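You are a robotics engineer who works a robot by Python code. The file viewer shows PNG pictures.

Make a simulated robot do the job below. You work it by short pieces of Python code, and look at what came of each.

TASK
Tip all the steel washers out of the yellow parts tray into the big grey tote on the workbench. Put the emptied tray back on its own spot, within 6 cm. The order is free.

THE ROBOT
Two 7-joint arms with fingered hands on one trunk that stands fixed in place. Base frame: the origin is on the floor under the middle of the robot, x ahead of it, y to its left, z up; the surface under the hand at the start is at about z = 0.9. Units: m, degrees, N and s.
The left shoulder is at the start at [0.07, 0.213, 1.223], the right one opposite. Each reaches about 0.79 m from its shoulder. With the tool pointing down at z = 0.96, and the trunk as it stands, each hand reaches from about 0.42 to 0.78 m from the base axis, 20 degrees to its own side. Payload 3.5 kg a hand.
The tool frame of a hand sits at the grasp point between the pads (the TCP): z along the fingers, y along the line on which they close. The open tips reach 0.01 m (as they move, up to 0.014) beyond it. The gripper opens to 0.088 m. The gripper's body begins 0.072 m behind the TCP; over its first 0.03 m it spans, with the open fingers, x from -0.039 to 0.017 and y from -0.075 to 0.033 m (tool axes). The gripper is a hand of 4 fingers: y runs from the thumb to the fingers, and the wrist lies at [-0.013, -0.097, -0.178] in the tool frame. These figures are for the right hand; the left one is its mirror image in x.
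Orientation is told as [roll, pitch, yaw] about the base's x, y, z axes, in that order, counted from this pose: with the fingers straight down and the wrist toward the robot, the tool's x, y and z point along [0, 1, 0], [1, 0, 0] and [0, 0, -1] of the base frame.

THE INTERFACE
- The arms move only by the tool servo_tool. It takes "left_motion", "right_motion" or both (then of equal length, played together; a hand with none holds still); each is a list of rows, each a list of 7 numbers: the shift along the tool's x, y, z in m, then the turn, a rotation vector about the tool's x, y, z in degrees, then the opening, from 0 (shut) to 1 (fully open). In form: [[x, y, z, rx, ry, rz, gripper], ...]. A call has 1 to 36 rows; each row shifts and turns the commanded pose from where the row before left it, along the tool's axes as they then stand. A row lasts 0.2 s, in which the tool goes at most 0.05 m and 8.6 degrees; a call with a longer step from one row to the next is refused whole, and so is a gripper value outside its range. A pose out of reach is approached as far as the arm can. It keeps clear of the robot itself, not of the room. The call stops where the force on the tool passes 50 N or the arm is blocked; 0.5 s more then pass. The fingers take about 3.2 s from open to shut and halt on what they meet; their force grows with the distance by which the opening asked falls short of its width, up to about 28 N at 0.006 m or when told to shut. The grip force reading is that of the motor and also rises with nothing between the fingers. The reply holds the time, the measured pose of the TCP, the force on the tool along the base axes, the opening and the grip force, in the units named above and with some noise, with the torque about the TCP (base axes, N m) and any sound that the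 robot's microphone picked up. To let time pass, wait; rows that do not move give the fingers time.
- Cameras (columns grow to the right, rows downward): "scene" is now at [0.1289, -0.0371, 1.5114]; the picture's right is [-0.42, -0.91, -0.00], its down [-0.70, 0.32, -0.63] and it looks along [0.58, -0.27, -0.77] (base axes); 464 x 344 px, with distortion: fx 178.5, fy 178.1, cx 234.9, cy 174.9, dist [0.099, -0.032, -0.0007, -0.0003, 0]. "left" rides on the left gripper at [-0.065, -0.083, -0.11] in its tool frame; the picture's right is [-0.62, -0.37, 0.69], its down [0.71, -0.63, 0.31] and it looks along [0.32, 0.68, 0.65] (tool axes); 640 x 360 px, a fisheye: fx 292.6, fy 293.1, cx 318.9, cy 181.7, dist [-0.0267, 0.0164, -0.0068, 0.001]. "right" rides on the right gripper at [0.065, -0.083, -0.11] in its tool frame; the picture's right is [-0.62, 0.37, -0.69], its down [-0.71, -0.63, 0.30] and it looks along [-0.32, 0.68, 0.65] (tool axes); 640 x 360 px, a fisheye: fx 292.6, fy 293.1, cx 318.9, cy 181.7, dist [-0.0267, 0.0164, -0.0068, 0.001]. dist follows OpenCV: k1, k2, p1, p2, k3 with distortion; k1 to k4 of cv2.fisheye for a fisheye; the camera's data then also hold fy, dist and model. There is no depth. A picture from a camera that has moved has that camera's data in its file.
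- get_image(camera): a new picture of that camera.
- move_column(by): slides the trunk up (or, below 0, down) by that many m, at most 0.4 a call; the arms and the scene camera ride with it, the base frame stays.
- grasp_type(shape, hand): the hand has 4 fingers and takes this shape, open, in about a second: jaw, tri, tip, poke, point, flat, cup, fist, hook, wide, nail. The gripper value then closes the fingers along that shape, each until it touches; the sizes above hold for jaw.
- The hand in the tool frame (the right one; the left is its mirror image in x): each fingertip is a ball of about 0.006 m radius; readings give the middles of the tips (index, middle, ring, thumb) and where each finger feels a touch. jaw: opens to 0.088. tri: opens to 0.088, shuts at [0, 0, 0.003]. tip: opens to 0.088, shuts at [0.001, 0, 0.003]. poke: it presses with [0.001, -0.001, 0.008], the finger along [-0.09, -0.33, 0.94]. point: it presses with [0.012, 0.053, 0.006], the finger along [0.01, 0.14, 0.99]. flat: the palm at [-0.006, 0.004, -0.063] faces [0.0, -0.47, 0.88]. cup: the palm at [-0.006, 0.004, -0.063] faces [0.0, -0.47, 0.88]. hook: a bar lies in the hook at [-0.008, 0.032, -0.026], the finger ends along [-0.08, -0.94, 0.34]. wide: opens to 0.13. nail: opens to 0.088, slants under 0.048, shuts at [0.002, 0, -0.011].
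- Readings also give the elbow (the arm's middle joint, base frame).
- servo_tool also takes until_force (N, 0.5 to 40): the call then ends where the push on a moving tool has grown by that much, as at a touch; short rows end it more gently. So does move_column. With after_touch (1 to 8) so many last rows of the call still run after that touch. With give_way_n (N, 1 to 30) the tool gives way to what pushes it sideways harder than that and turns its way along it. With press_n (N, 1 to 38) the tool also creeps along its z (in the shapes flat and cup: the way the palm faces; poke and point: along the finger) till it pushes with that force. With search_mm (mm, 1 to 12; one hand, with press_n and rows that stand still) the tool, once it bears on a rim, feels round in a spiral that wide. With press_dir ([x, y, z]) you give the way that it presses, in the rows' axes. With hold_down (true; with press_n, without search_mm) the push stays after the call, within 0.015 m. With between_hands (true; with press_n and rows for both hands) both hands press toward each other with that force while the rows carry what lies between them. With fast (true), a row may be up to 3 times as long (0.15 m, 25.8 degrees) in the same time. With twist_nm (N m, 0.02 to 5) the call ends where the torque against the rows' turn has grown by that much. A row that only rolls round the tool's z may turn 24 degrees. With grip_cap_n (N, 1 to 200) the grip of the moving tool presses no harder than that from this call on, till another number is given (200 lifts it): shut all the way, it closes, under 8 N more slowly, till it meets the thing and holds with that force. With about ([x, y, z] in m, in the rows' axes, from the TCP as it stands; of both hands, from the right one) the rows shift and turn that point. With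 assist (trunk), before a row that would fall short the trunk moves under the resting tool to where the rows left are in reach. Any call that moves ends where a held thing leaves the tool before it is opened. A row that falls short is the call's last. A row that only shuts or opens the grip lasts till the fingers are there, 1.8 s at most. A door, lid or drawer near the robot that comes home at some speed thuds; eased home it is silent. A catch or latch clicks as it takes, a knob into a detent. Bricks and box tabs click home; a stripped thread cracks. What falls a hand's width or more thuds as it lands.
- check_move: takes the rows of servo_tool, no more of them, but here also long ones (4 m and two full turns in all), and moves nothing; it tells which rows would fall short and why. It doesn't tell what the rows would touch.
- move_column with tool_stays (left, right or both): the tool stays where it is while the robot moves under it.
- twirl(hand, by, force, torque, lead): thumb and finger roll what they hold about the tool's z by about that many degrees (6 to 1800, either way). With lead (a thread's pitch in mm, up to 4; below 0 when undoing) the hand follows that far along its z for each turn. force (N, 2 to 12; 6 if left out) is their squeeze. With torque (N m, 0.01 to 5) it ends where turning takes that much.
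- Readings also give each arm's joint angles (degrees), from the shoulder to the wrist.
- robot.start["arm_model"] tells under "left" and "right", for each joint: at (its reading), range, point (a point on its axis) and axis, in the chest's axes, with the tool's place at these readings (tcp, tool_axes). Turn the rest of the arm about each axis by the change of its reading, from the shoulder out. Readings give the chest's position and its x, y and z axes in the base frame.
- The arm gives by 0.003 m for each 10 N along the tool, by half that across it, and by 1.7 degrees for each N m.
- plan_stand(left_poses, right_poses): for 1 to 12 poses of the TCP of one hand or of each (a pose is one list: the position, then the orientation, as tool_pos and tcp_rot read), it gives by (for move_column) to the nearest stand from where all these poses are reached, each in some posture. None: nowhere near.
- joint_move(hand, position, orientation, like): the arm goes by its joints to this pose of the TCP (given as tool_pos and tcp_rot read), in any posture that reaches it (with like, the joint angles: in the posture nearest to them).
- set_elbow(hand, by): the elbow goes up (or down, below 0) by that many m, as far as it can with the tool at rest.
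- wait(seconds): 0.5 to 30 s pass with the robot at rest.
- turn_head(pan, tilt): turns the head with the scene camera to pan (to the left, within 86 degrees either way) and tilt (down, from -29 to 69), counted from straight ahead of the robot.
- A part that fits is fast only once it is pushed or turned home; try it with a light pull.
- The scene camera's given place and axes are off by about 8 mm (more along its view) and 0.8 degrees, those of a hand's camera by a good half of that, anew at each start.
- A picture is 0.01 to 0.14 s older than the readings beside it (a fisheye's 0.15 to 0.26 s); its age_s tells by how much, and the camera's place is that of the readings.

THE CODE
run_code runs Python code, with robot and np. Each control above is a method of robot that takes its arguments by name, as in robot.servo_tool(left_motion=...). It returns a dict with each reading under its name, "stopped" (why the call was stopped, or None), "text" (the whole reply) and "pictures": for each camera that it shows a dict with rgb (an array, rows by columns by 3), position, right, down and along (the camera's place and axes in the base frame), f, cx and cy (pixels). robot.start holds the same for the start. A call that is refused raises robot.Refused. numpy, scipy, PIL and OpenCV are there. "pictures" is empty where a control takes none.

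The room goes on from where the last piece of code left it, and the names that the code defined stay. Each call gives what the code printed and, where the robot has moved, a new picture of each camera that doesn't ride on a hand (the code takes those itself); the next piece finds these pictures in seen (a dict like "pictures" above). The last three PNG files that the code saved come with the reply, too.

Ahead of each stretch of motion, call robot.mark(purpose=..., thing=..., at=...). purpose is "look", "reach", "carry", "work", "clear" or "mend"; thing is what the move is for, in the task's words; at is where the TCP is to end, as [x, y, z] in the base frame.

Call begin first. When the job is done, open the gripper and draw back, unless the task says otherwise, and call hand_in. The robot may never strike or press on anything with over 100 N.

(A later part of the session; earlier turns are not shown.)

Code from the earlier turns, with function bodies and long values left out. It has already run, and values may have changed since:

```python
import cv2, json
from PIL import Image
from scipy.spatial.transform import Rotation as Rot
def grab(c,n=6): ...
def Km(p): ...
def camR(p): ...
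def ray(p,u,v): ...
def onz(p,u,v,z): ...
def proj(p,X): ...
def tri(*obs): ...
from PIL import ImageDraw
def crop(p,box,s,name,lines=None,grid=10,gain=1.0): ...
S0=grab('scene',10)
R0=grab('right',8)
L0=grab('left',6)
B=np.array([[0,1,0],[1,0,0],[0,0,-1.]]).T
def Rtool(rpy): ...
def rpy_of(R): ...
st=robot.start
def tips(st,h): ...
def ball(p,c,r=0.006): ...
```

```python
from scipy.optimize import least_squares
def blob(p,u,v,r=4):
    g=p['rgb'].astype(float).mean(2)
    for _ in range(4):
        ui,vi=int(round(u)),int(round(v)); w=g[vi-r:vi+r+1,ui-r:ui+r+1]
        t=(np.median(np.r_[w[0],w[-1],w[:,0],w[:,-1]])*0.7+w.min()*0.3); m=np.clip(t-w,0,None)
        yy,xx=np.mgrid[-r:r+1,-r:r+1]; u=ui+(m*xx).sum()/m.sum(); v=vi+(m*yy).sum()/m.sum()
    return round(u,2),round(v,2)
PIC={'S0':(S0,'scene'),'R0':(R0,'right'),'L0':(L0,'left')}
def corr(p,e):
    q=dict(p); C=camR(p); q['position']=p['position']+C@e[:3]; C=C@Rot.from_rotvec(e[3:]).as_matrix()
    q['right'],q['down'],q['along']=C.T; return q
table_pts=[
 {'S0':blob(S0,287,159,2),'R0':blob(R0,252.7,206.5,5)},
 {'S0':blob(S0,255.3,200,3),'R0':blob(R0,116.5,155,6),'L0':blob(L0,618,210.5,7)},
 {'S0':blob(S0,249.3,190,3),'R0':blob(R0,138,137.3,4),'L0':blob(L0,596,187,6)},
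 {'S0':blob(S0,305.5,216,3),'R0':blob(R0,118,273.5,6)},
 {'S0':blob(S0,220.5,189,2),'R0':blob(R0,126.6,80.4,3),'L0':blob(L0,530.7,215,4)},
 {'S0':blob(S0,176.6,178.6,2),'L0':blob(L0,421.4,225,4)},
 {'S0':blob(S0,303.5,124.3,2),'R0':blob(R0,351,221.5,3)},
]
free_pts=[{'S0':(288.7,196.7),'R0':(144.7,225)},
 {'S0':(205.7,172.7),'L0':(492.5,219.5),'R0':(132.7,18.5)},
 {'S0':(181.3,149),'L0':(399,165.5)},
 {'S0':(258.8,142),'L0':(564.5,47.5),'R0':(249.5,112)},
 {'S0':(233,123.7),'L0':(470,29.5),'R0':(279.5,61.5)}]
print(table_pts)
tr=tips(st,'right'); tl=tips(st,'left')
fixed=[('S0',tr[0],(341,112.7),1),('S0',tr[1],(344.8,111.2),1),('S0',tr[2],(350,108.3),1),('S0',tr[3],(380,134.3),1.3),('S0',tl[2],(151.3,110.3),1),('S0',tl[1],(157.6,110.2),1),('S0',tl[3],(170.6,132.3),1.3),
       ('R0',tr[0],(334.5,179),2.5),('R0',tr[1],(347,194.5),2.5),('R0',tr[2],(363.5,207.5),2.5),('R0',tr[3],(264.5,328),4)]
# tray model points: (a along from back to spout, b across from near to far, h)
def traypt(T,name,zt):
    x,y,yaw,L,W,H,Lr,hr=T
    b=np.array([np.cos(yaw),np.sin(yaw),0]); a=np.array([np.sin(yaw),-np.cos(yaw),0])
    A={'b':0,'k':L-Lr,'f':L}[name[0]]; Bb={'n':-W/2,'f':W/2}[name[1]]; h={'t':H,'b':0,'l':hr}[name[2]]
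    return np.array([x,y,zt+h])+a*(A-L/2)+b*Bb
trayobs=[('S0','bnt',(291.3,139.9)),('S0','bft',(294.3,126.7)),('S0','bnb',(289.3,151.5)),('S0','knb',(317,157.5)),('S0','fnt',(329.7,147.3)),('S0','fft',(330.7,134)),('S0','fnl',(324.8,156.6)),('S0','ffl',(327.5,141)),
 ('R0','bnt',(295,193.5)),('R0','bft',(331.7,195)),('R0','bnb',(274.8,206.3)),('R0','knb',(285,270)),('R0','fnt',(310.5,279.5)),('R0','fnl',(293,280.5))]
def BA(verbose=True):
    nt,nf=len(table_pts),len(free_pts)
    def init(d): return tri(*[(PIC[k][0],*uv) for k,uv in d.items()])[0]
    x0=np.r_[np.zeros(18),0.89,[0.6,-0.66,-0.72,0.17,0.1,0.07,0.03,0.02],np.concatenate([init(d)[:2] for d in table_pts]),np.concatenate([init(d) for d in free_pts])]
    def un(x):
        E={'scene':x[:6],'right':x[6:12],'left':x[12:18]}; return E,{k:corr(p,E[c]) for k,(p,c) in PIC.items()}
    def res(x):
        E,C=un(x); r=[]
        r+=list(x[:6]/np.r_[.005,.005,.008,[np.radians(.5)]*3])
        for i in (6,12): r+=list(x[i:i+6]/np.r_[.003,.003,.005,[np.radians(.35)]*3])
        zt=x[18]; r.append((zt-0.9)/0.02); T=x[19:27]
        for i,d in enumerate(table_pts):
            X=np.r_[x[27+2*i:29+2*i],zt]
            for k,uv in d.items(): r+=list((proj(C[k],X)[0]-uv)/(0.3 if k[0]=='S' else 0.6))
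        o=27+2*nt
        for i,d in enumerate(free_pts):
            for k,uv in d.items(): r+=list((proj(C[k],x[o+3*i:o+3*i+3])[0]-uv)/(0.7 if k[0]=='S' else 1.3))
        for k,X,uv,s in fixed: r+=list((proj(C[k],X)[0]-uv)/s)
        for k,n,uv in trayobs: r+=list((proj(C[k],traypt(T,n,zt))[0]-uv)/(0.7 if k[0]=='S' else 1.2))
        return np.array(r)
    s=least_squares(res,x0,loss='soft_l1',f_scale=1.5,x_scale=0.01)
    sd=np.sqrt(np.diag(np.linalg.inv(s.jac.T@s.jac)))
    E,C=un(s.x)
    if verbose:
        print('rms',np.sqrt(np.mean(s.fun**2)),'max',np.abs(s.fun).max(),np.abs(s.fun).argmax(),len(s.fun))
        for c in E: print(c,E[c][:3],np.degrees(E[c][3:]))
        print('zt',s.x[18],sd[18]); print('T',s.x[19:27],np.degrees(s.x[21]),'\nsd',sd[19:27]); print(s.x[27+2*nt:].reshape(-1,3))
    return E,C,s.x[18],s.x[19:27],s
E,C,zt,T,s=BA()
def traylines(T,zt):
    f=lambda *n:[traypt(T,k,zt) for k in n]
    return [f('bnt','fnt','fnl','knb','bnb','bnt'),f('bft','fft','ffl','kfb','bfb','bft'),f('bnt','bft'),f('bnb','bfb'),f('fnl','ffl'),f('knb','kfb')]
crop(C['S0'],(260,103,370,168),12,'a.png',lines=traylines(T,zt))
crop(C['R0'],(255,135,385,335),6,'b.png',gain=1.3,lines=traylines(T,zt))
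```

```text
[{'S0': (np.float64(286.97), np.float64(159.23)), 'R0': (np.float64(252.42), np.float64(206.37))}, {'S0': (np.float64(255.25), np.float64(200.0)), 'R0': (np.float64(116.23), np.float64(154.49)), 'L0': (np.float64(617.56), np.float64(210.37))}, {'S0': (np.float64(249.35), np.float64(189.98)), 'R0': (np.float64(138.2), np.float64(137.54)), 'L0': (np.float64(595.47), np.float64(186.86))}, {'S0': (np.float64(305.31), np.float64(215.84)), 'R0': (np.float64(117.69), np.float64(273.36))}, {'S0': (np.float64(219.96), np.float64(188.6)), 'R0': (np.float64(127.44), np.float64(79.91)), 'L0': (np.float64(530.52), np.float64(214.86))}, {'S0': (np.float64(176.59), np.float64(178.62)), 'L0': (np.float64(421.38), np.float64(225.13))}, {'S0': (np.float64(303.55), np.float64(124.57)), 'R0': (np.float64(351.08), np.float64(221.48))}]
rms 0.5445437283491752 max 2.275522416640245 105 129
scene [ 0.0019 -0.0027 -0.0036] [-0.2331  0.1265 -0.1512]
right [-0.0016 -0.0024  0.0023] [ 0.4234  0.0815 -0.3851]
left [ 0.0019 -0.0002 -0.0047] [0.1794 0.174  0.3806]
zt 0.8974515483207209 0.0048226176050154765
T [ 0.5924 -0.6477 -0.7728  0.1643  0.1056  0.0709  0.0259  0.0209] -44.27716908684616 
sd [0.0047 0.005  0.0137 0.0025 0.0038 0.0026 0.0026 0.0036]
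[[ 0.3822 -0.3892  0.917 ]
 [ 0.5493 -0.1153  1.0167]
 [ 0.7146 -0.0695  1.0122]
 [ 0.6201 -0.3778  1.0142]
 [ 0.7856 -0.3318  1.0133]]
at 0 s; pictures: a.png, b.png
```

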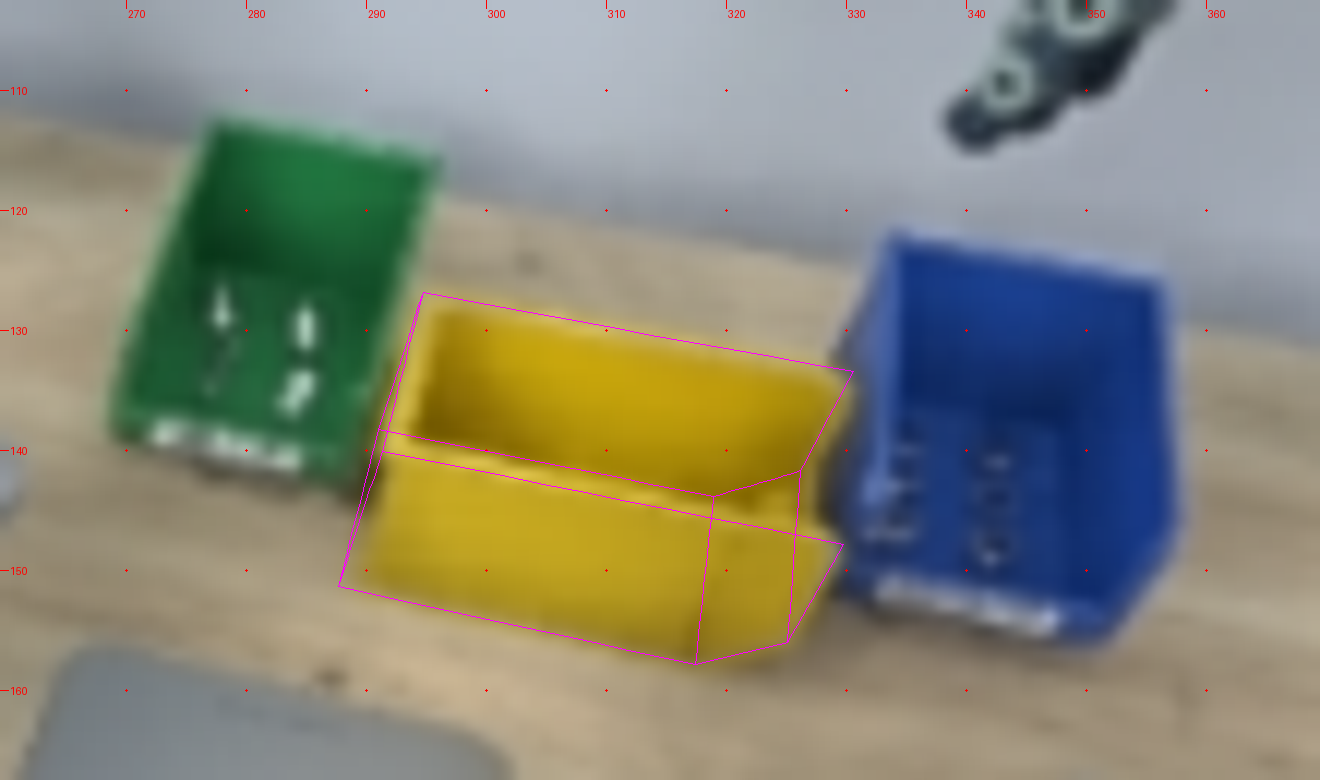

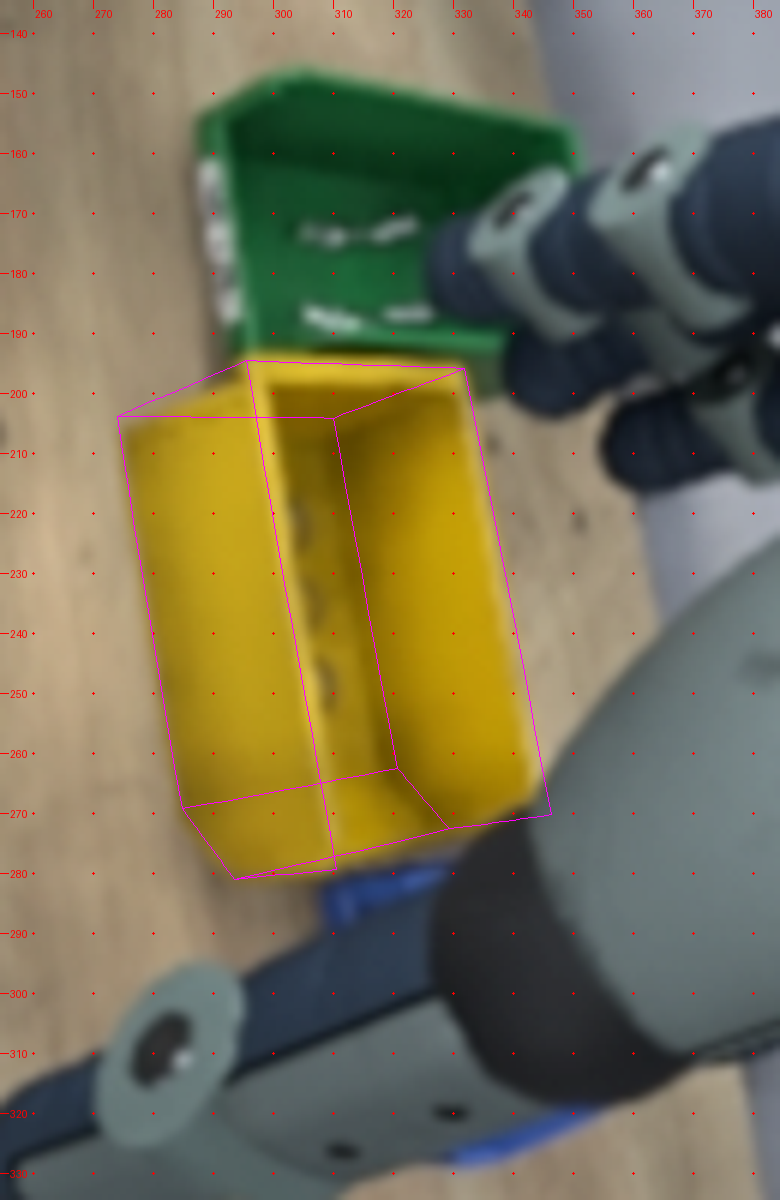

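```python
from scipy.spatial.transform import Slerp
def rows_from(poses,p0,R0_,grips):
    rows=[];p,R=np.array(p0,float),R0_
    if np.isscalar(grips): grips=[grips]*len(poses)
    for (q,Q),g in zip(poses,grips):
        rows.append([*map(float,R.T@(q-p)),*map(float,Rot.from_matrix(R.T@Q).as_rotvec(degrees=True)),float(g)]); p,R=q,Q
    return rows
def cur(r): return np.array(r['right_tool_pos']),Rtool(r['right_tcp_rot'])
def stats(rows):
    a=np.array(rows); return len(a),np.linalg.norm(a[:,:3],axis=1).max().round(4),np.linalg.norm(a[:,3:6],axis=1).max().round(2)
yaw=np.degrees(T[2]); Rg=Rtool([0,0,yaw])
avec=np.array([np.sin(T[2]),-np.cos(T[2]),0]); bvec=np.array([np.cos(T[2]),np.sin(T[2]),0])
pg=np.array([T[0],T[1],zt+0.04])-bvec*(T[4]/2-0.001)-avec*0.012
lipw=(traypt(T,'fnl',zt)+traypt(T,'ffl',zt))/2
lip=Rg.T@(lipw-pg); print(pg,lip)
tc=np.array([0.667,-0.2237,1.015]); tl_=np.array([-np.sin(np.radians(15.3)),np.cos(np.radians(15.3)),0])
def pourpose(lp,tilt,y):
    R=Rtool([tilt,0,y]); return lp-R@lip,R
p0,R0_=cur(st)
for py in (15,5,-5,-15):
    poses=[(pg+[0,0,0.12],Rg),(pg,Rg),(pg+[0,0,0.12]-bvec*0.03,Rg)]
    lp=tc+tl_*0.02
    poses+=[pourpose(lp+[0,0,0.06],0,py),pourpose(lp+[0,0,0.02],30,py),pourpose(lp+[0,0,-0.02],60,py),pourpose(lp+[0,0,-0.01],80,py),pourpose(lp+[0,0,0],100,py),pourpose(lp+[0,0,0.04],115,py)]
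    r=robot.check_move(right_motion=rows_from(poses,p0,R0_,0.5)); print(py,r['text'])
print(r.keys())
print('bracket',tri((C['S0'],262.5,49.5),(C['R0'],432,81)))
print('tube top',tri((C['S0'],237,91),(C['R0'],345,51)), 'tube foot',onz(C['R0'],288,93,zt),onz(C['R0'],314,102,zt))
for n,uv in [('green fr',(288.5,143.5)),('green fl',(269,139.5)),('blue fl',(329,152)),('blue fr',(351.5,156.5))]:
    X=onz(C['S0'],*uv,zt); d=X-[T[0],T[1],zt]; print(n,X,d@avec,d@bvec)
```

```text
[ 0.5637 -0.603   0.9375] [-0.0941  0.0518  0.0191]
15 every row is in reach
right fingertips at the last pose, as now bent (base frame): [[0.672, -0.26, 1.139], [0.672, -0.253, 1.126], [0.671, -0.25, 1.112], [0.576, -0.284, 1.133]]
5 every row is in reach
right fingertips at the last pose, as now bent (base frame): [[0.662, -0.261, 1.139], [0.663, -0.254, 1.126], [0.663, -0.251, 1.112], [0.564, -0.268, 1.133]]
-5 right hand would fall short: row 4 (row 4: the arm would meet the robot's body; short by 0.02 m and 2.0 degrees; another posture of the arm reaches the last pose; with assist the robot looks for a place from which the rows are in reach)
right fingertips at the last pose, as now bent (base frame): [[0.652, -0.26, 1.139], [0.654, -0.254, 1.126], [0.654, -0.25, 1.112], [0.554, -0.251, 1.133]]
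-15 right hand would fall short: row 4, 5 (row 4: the arm would meet the robot's body; short by 0.05 m and 3.0 degrees; another posture of the arm reaches the last pose; with assist the robot looks for a place from which the rows are in reach)
right fingertips at the last pose, as now bent (base frame): [[0.643, -0.258, 1.139], [0.645, -0.252, 1.126], [0.646, -0.249, 1.112], [0.547, -0.231, 1.133]]
dict_keys(['stopped', 'text', 'right hand would fall short', 'right fingertips at the last pose, as now bent (base frame)', 'pictures'])
bracket (array([ 1.0154, -0.5968,  1.2048]), [0.0026, 0.0026])
tube top (array([ 0.8877, -0.4011,  1.104 ]), [0.0003, 0.0003]) tube foot [ 0.8923 -0.401   0.8975] [ 0.9616 -0.4702  0.8975]
green fr [ 0.6588 -0.5895  0.8975] -0.08800658883909702 0.0068746222218840514
green fl [ 0.7285 -0.516   0.8975] -0.1892987114678769 0.005444184707090295
blue fl [ 0.524  -0.7271  0.8975] 0.10461450930856225 0.00638802818297585
blue fr [ 0.4568 -0.7969  0.8975] 0.2015184478058586 0.0070445287141943135
at 0 s; pictures: scene
```

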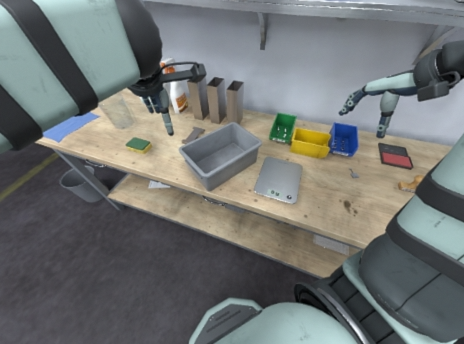

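```python
def ease(n):
    t=np.arange(1,n+1)/n; return t*t*(3-2*t)
def bez(P,s):
    P=[np.array(x,float) for x in P]
    while len(P)>1: P=[(1-s)*a+s*b for a,b in zip(P[:-1],P[1:])]
    return P[0]
def slerp(Ra,Rb,s): return Ra@Rot.from_rotvec(Rot.from_matrix(Ra.T@Rb).as_rotvec()*s).as_matrix()
def show(r):
    print('\n'.join(l for l in r['text'].split('\n') if not l.startswith('left')))
pre=pg+[0,0,0.11]
ss=ease(14)
poses=[(bez([p0,pre+[0,0,0.10],pre],s),slerp(R0_,Rg,s)) for s in ss]
rows=rows_from(poses,p0,R0_,[1-0.5*s for s in ss]); print(stats(rows))
ck=robot.check_move(right_motion=rows); print(ck['text'])
if 'every row' in ck['text']:
    robot.mark(purpose='reach',thing='yellow parts tray',at=[float(x) for x in pg])
    r=robot.servo_tool(right_motion=rows); show(r)
    robot.get_image(camera='right'); robot.get_image(camera='right')
    R1=grab('right',6); S1=grab('scene',6); st1=r
    Image.fromarray(R1['rgb']).resize((1280,720),Image.LANCZOS).save('right.png')
    crop(corr(R1,E['right']),(150,110,400,360),5,'b.png',gain=1.3,lines=traylines(T,zt))
```

```text
(14, np.float64(0.0439), np.float64(4.71))
every row is in reach
right fingertips at the last pose, as now bent (base frame): [[0.601, -0.633, 1.046], [0.592, -0.643, 1.045], [0.582, -0.653, 1.048], [0.527, -0.567, 1.047]]
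time: 4.0
right_tool_pos: [0.5623, -0.6022, 1.0491]
right_tcp_rot: [0.3, 0.1, -44.4]
right_wrist_force: [0.1, -0.3, -0.7]
right_wrist_torque: [0.01, -0.03, 0.01]
right_finger_gap: 0.0437
right_grasp_force: 0.1
right_shape: jaw
right_fingertips: [[0.0058, 0.0283, 0.0038], [-0.0093, 0.0279, 0.003], [-0.0231, 0.0288, 0.0001], [0.0001, -0.0288, 0.0038]]
right_joint angles: [120.8, 20.4, -48.8, 63.5, -25.8, -17.7, 29.8]
right_elbow: [0.3101, -0.3373, 1.3446]
right joints allow a turn about the tool's z of: [60.0, -40.0]
trunk travel left (down, up): [-0.786, 0.054]
chest position: [0.0036, -0.0021, 1.2222]
chest axes: [[1.0, 0.0, -0.0031], [0.0, 1.0, 0.0019], [0.0031, -0.0019, 1.0]]
head pan, tilt: [-24.8, 50.5]
at 4 s; pictures: scene, right.png, b.png
```

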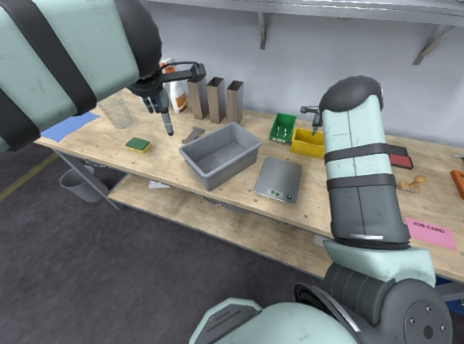

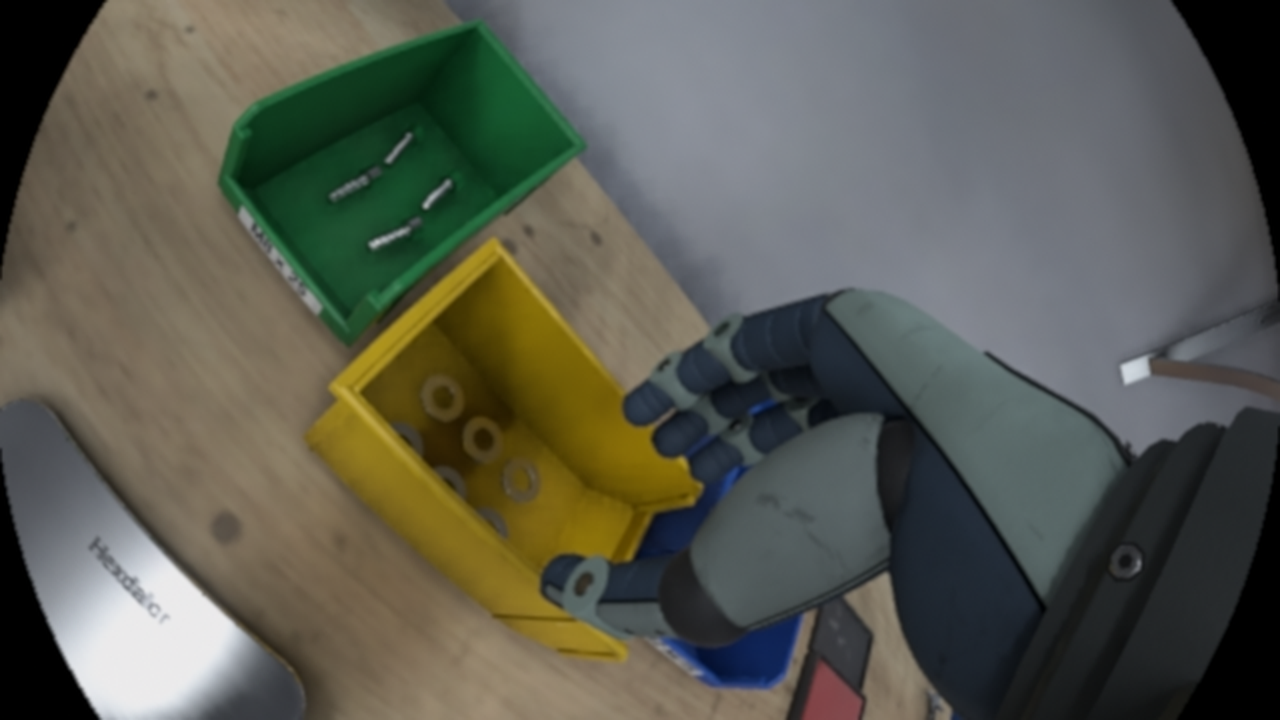

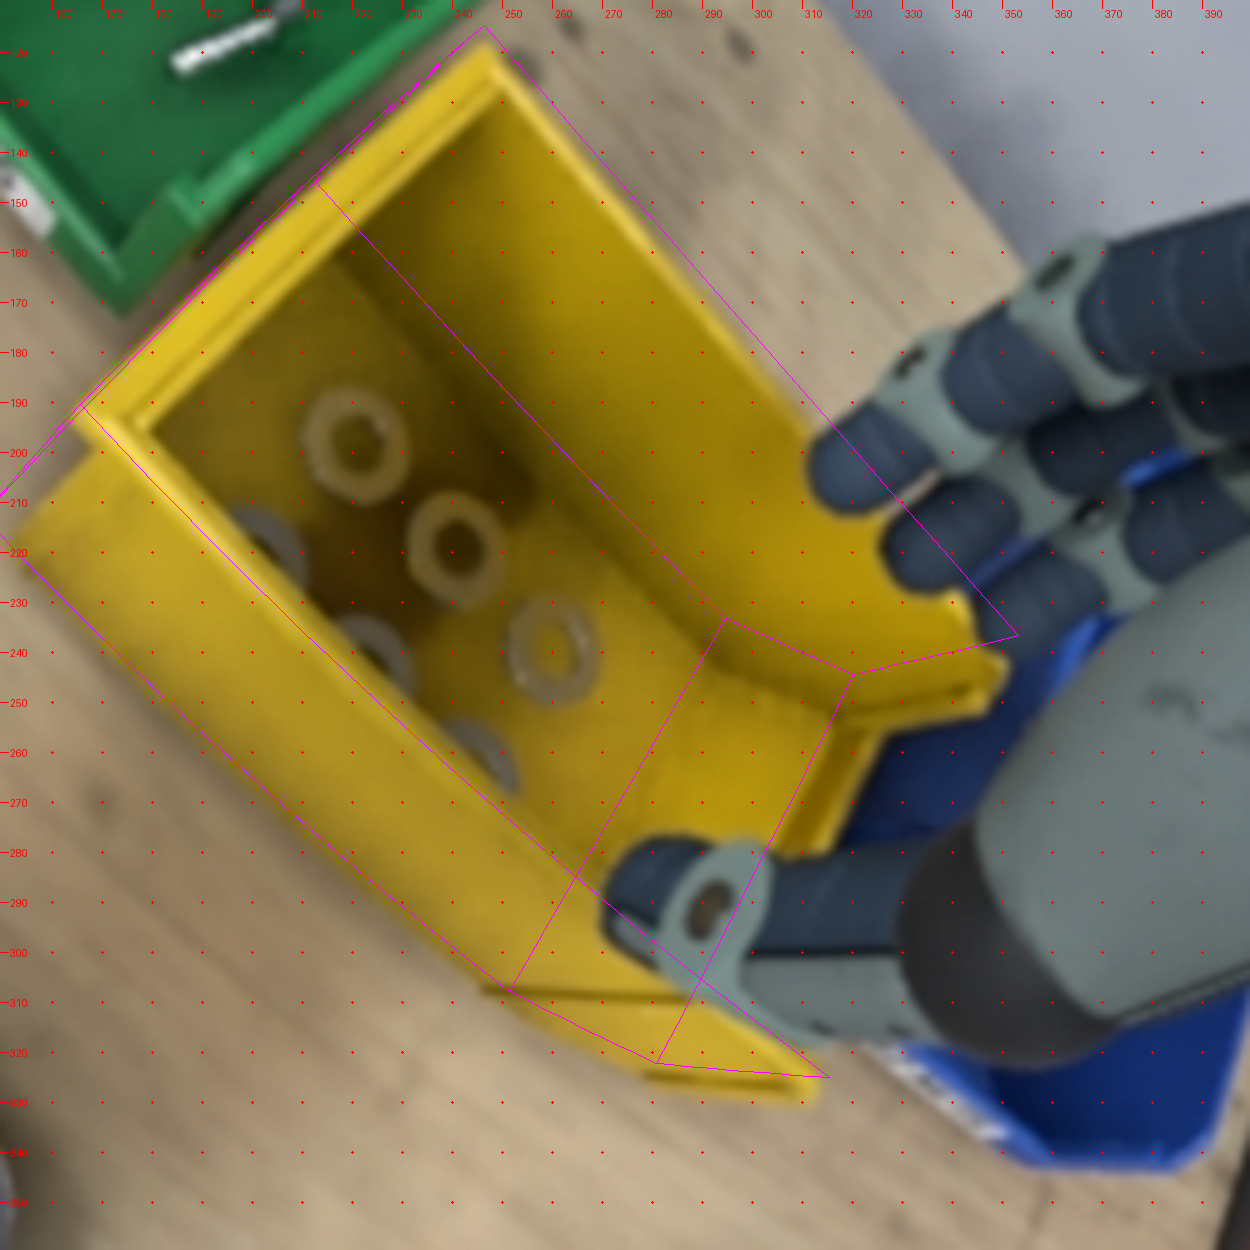

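```python
PIC['R1']=(R1,'right')
table_pts[0]['R1']=blob(R1,112.7,263.3,12)
table_pts[6]['R1']=blob(R1,297.5,118.7,5)
def traypt(T,name,zt):
    x,y,yaw,L,W,H,Lr,hr=T
    b=np.array([np.cos(yaw),np.sin(yaw),0]); a=np.array([np.sin(yaw),-np.cos(yaw),0])
    A={'b':0,'k':L-Lr,'f':L}[name[0]]; Bb={'n':-W/2,'f':W/2}[name[1]]; h={'t':H,'b':0,'l':hr}[name[2]]
    if name[0]=='b' and name[2]=='b': A=0.008
    return np.array([x,y,zt+h])+a*(A-L/2)+b*Bb
trayobs+=[('R1','bnt',(164.3,193)),('R1','bft',(247,118)),('R1','bnb',(151.5,218.5)),('R1','knb',(245.5,307.5)),('R1','fnt',(313,329.5)),('R1','fft',(351.5,241.5)),('R1','fnl',(278,326))]
E,C,zt,T,s=BA()
crop(C['R1'],(140,100,380,345),5,'b.png',gain=1.3,lines=traylines(T,zt))
crop(C['R1'],(260,215,370,335),10,'a.png',gain=1.5)
for uv in [(221,198.5),(241,219.5),(260,239.5),(211,198),(231,199)]:
    X=onz(C['R1'],*uv,zt+0.004); d=X-[T[0],T[1],zt]; print(X,d@avec,d@bvec)
print('green', [ (np.round((x-[T[0],T[1],zt])@np.stack([avec,bvec,[0,0,1]],1),4),e) for x,e in [tri((C['R1'],292,73),(C['S0'],296,115.5)),tri((C['R1'],240,10.5),(C['S0'],277.3,112.3),(C['R0'],350.5,156))]])
```

```text
rms 0.5764131506907049 max 2.457447672992667 128 147
scene [ 0.0007 -0.0039 -0.0043] [-0.4406  0.2294 -0.0747]
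right [-0.0008 -0.0034  0.0017] [ 0.1973 -0.1325 -0.4682]
left [ 0.0023  0.0002 -0.0049] [0.1469 0.2169 0.5105]
zt 0.8965247235789301 0.002494628013647172
T [ 0.5895 -0.6464 -0.7922  0.165   0.1052  0.0707  0.0298  0.0213] -45.38795967660058 
sd [0.001  0.0017 0.0064 0.0015 0.0016 0.0018 0.0019 0.0025]
[[ 0.3806 -0.3889  0.9161]
 [ 0.5482 -0.1149  1.0163]
 [ 0.7134 -0.0694  1.0116]
 [ 0.6186 -0.3776  1.0133]
 [ 0.7843 -0.3318  1.0119]]
[ 0.6282 -0.63    0.9005] -0.03878897739219759 0.016253237009658607
[ 0.6067 -0.6513  0.9005] -0.008509443307167255 0.015750810055282588
[ 0.585  -0.6719  0.9005] 0.021436742881995065 0.014557446063622557
[ 0.6282 -0.6186  0.9005] -0.04689850209389802 0.008278931712318431
[ 0.6283 -0.6417  0.9005] -0.030402221802876217 0.024472998879619994
green [(array([-0.0886,  0.1772,  0.056 ]), [0.0008, 0.0008]), (array([-0.189 ,  0.1581,  0.0689]), [0.0014, 0.001, 0.0009])]
at 4 s; pictures: b.png, a.png
```

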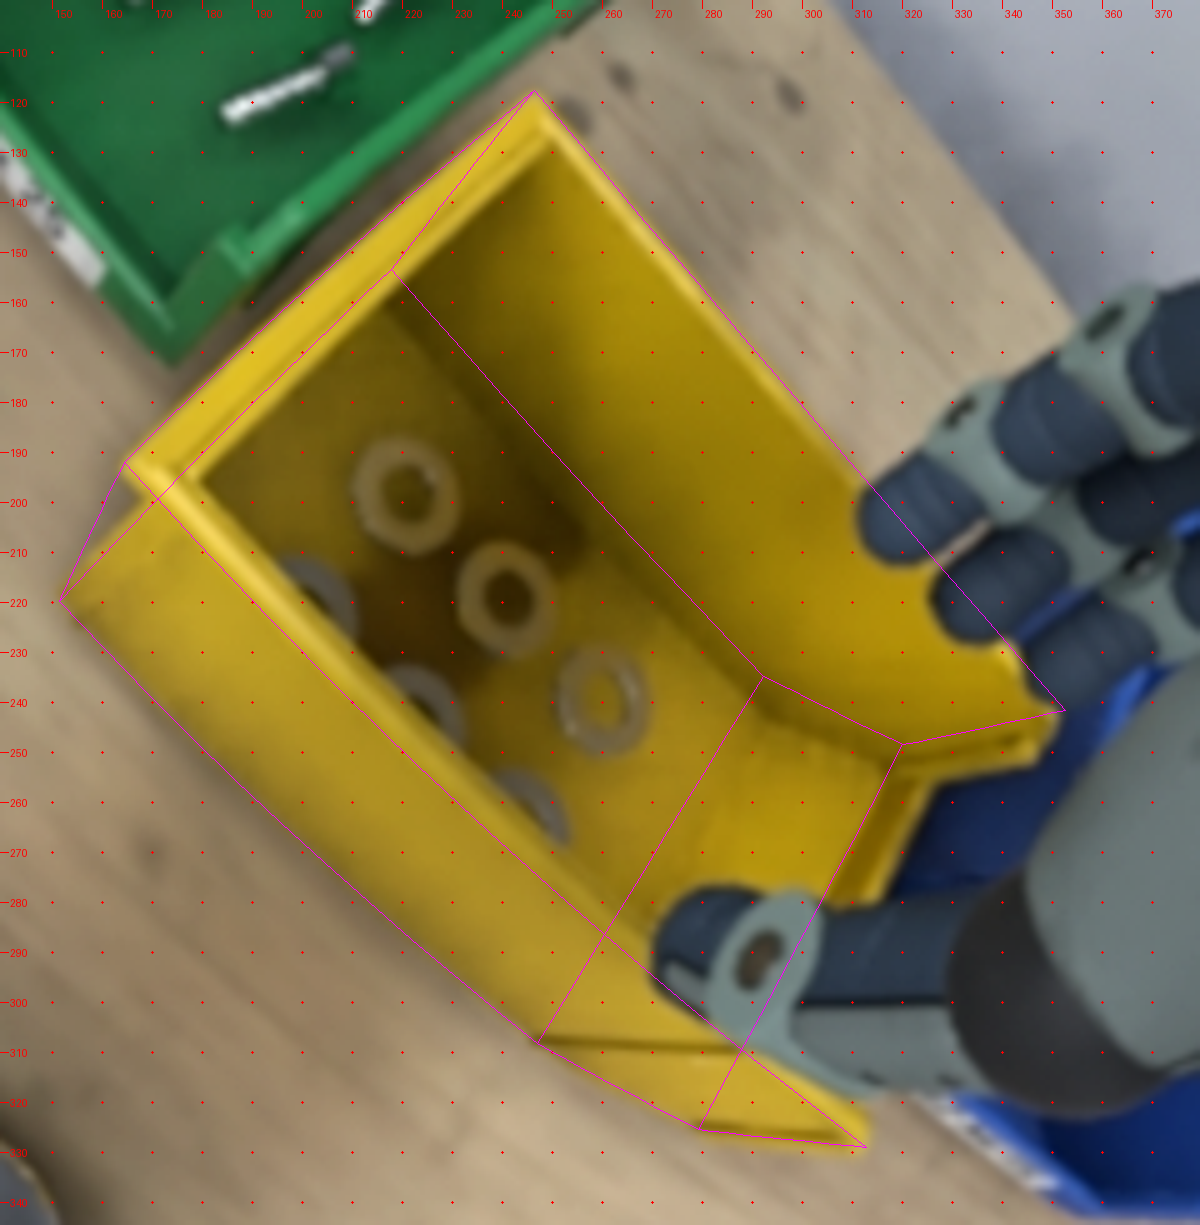

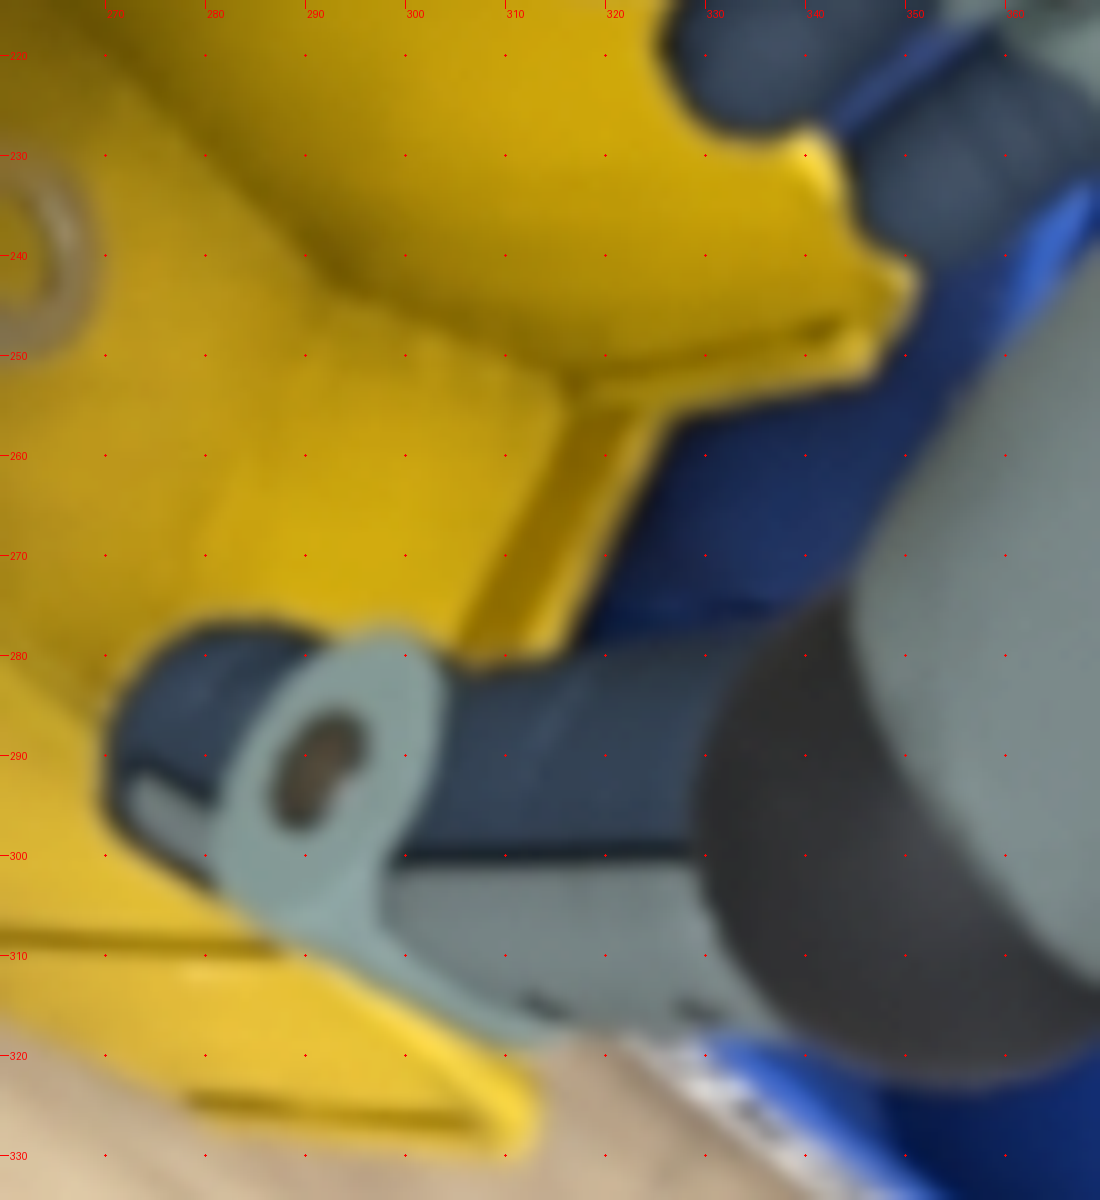

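```python
T0=T.copy()
yaw=np.degrees(T[2]); Rg=Rtool([0,0,yaw])
avec=np.array([np.sin(T[2]),-np.cos(T[2]),0]); bvec=np.array([np.cos(T[2]),np.sin(T[2]),0])
pg=np.array([T[0],T[1],zt+0.037])-bvec*(T[4]/2-0.002)-avec*0.010
print(pg)
p1,R1_=cur(r)
ss=ease(8)
poses=[(bez([p1,pg+[0,0,0.055],pg],s),slerp(R1_,Rg,min(1,2*s))) for s in ss]
rows=rows_from(poses,p1,R1_,[0.5-0.2*s for s in ss]); print(stats(rows))
ck=robot.check_move(right_motion=rows); print(ck['text'])
if 'every row' in ck['text']:
    robot.mark(purpose='reach',thing='yellow parts tray',at=[float(x) for x in pg])
    r=robot.servo_tool(right_motion=rows); show(r)
    if r['stopped'] is None and np.linalg.norm(r['right_wrist_force'])<3:
        R2=grab('right',4); st2=r
        r=robot.servo_tool(right_motion=[[0,0,0,0,0,0,0],[0,0,0,0,0,0,0],[0,0,0,0,0,0,0]]); show(r)
        R3=grab('right',6); st3=r
        crop(corr(R2,E['right']),(0,0,640,360),2,'a.png',gain=1.3,lines=traylines(T,zt),grid=0)
        crop(corr(R3,E['right']),(0,0,640,360),2,'b.png',gain=1.3,lines=traylines(T,zt),grid=0)
```

```text
[ 0.5611 -0.6033  0.9335]
(8, np.float64(0.0214), np.float64(0.38))
every row is in reach
right fingertips at the last pose, as now bent (base frame): [[0.585, -0.62, 0.928], [0.575, -0.63, 0.929], [0.565, -0.64, 0.933], [0.541, -0.583, 0.929]]
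time: 6.1
right_tool_pos: [0.5609, -0.6034, 0.9329]
right_tcp_rot: [-0.3, -0.1, -45.4]
right_wrist_force: [-0.9, -0.4, -0.3]
right_wrist_torque: [0.0, 0.0, -0.05]
right_finger_gap: 0.028
right_grasp_force: 0.2
right_shape: jaw
right_fingertips: [[0.0049, 0.0192, 0.0024], [-0.0092, 0.0196, 0.0028], [-0.0232, 0.0193, -0.0004], [-0.0003, -0.0199, 0.0022]]
right_joint angles: [104.6, 22.9, -42.6, 59.0, -21.4, -7.7, 34.3]
right_elbow: [0.3305, -0.3462, 1.2699]
right joints allow a turn about the tool's z of: [60.0, -40.0]
trunk travel left (down, up): [-0.786, 0.054]
chest position: [0.0039, -0.0022, 1.2225]
chest axes: [[1.0, 0.0, -0.0034], [0.0, 1.0, 0.002], [0.0034, -0.002, 1.0]]
head pan, tilt: [-24.8, 50.5]
time: 8.2
right_tool_pos: [0.5612, -0.6032, 0.9328]
right_tcp_rot: [-0.2, -0.1, -45.3]
right_wrist_force: [0.7, -0.5, 0.1]
right_mean force: [0.09, -0.12, 0.01]
right_wrist_torque: [-0.04, 0.01, -0.01]
right_finger_gap: 0.0
right_grasp_force: 28.2
right_shape: jaw
right_fingertips: [[0.0049, 0.0023, 0.0034], [-0.009, 0.0008, 0.0019], [-0.0236, -0.0001, -0.0001], [0.0012, -0.0081, 0.0022]]
right_touch: [[0.0052, -0.0012, 0.003], [-0.0089, -0.0022, 0.002], [-0.0231, -0.004, 0.0002], [0.0, -0.0039, 0.002]]
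right_joint angles: [104.7, 22.9, -42.7, 59.1, -21.4, -7.6, 34.2]
right_elbow: [0.3305, -0.3462, 1.2699]
right joints allow a turn about the tool's z of: [60.0, -40.0]
trunk travel left (down, up): [-0.786, 0.054]
chest position: [0.0041, -0.0022, 1.2225]
chest axes: [[1.0, 0.0001, -0.0035], [0.0, 1.0, 0.002], [0.0035, -0.002, 1.0]]
head pan, tilt: [-24.8, 50.5]
at 8 s; pictures: scene, a.png, b.png
```

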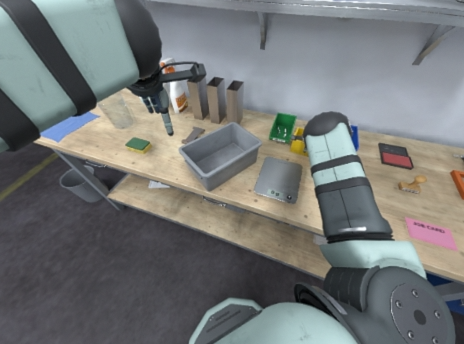

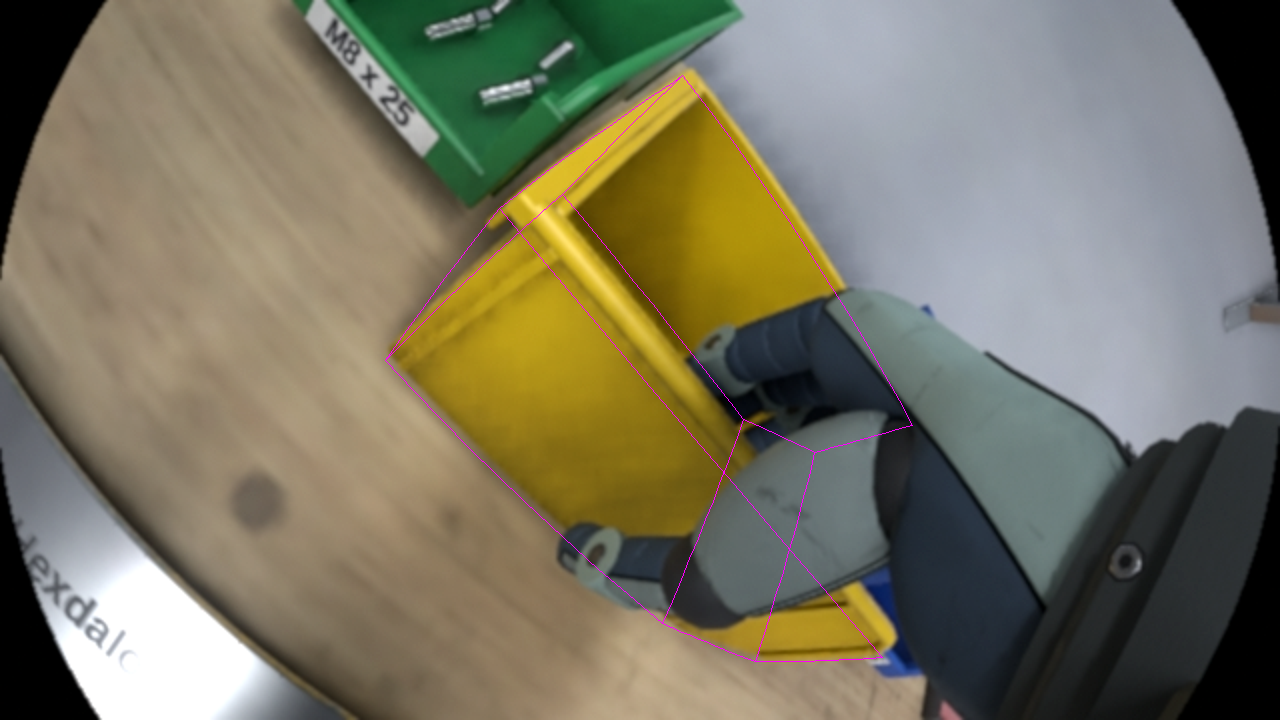

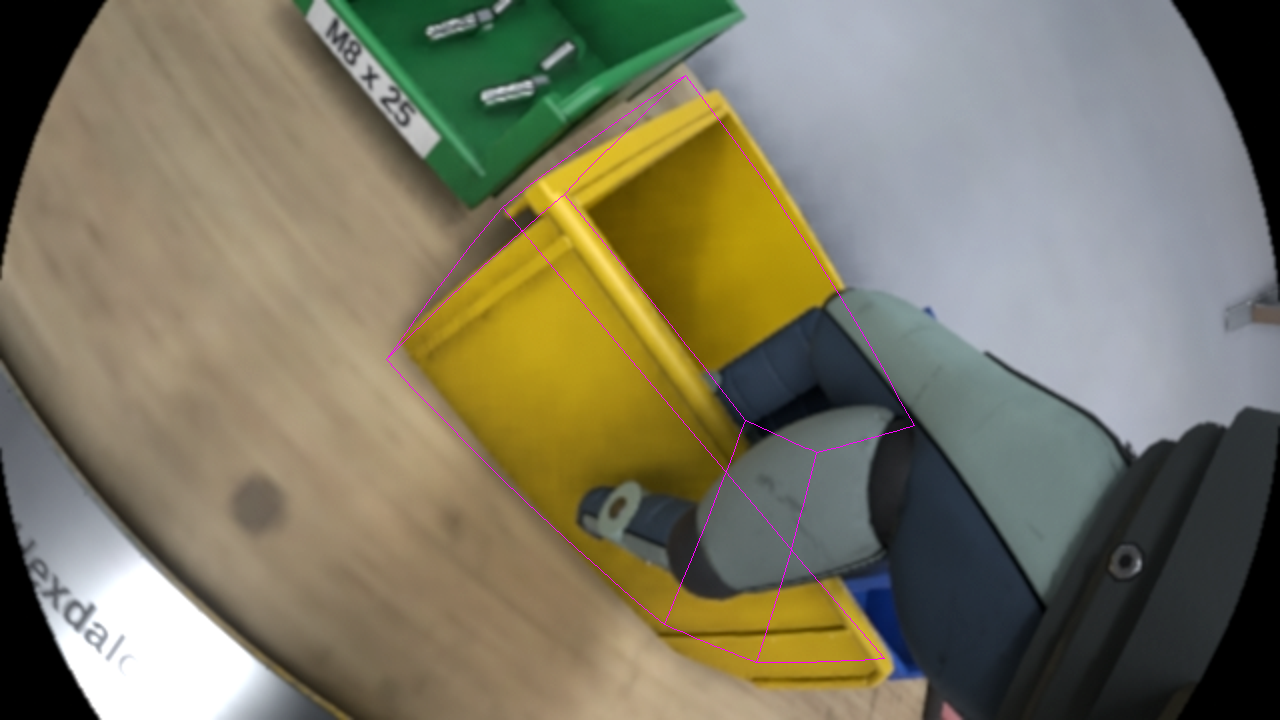

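```python
pG,RG=cur(st3)
up=pG+[0,0,0.10]-bvec*0.012
ss=ease(9)
poses=[(bez([pG,pG+[0,0,0.05],up],s),RG) for s in ss]
rows=rows_from(poses,pG,RG,0); print(stats(rows))
robot.mark(purpose='carry',thing='yellow parts tray',at=[float(x) for x in up])
r=robot.servo_tool(right_motion=rows); show(r)
robot.get_image(camera='right')
R4=grab('right',6); S4=grab('scene',6); st4=r
crop(R3,(170,20,470,360),4,'a.png',gain=1.3)
crop(R4,(170,20,470,360),4,'b.png',gain=1.3)
crop(S4,(250,80,380,170),8,'c.png')
```

```text
(9, np.float64(0.0167), np.float64(0.0))
time: 10.5
right_tool_pos: [0.5509, -0.5931, 1.034]
right_tcp_rot: [-0.2, 0.0, -45.3]
right_wrist_force: [-0.1, -0.4, -1.8]
right_wrist_torque: [0.04, 0.03, -0.01]
right_finger_gap: 0.0
right_grasp_force: 27.8
right_shape: jaw
right_fingertips: [[0.0046, 0.0029, 0.004], [-0.0115, -0.0003, 0.0021], [-0.0205, -0.0022, -0.0003], [0.001, -0.0073, 0.0016]]
right_touch: [[0.0065, -0.0007, 0.0031], [-0.0097, -0.0027, 0.0024], [-0.0209, -0.006, 0.0004], [0.0008, -0.0048, 0.0026]]
right_joint angles: [120.5, 17.8, -49.4, 69.7, -24.9, -13.0, 30.0]
right_elbow: [0.3163, -0.3237, 1.3468]
right joints allow a turn about the tool's z of: [70.0, -50.0]
trunk travel left (down, up): [-0.786, 0.054]
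chest position: [0.004, -0.0025, 1.2225]
chest axes: [[1.0, 0.0, -0.0035], [0.0, 1.0, 0.0022], [0.0035, -0.0022, 1.0]]
head pan, tilt: [-24.8, 50.5]
at 11 s; pictures: scene, a.png, b.png, c.png
```

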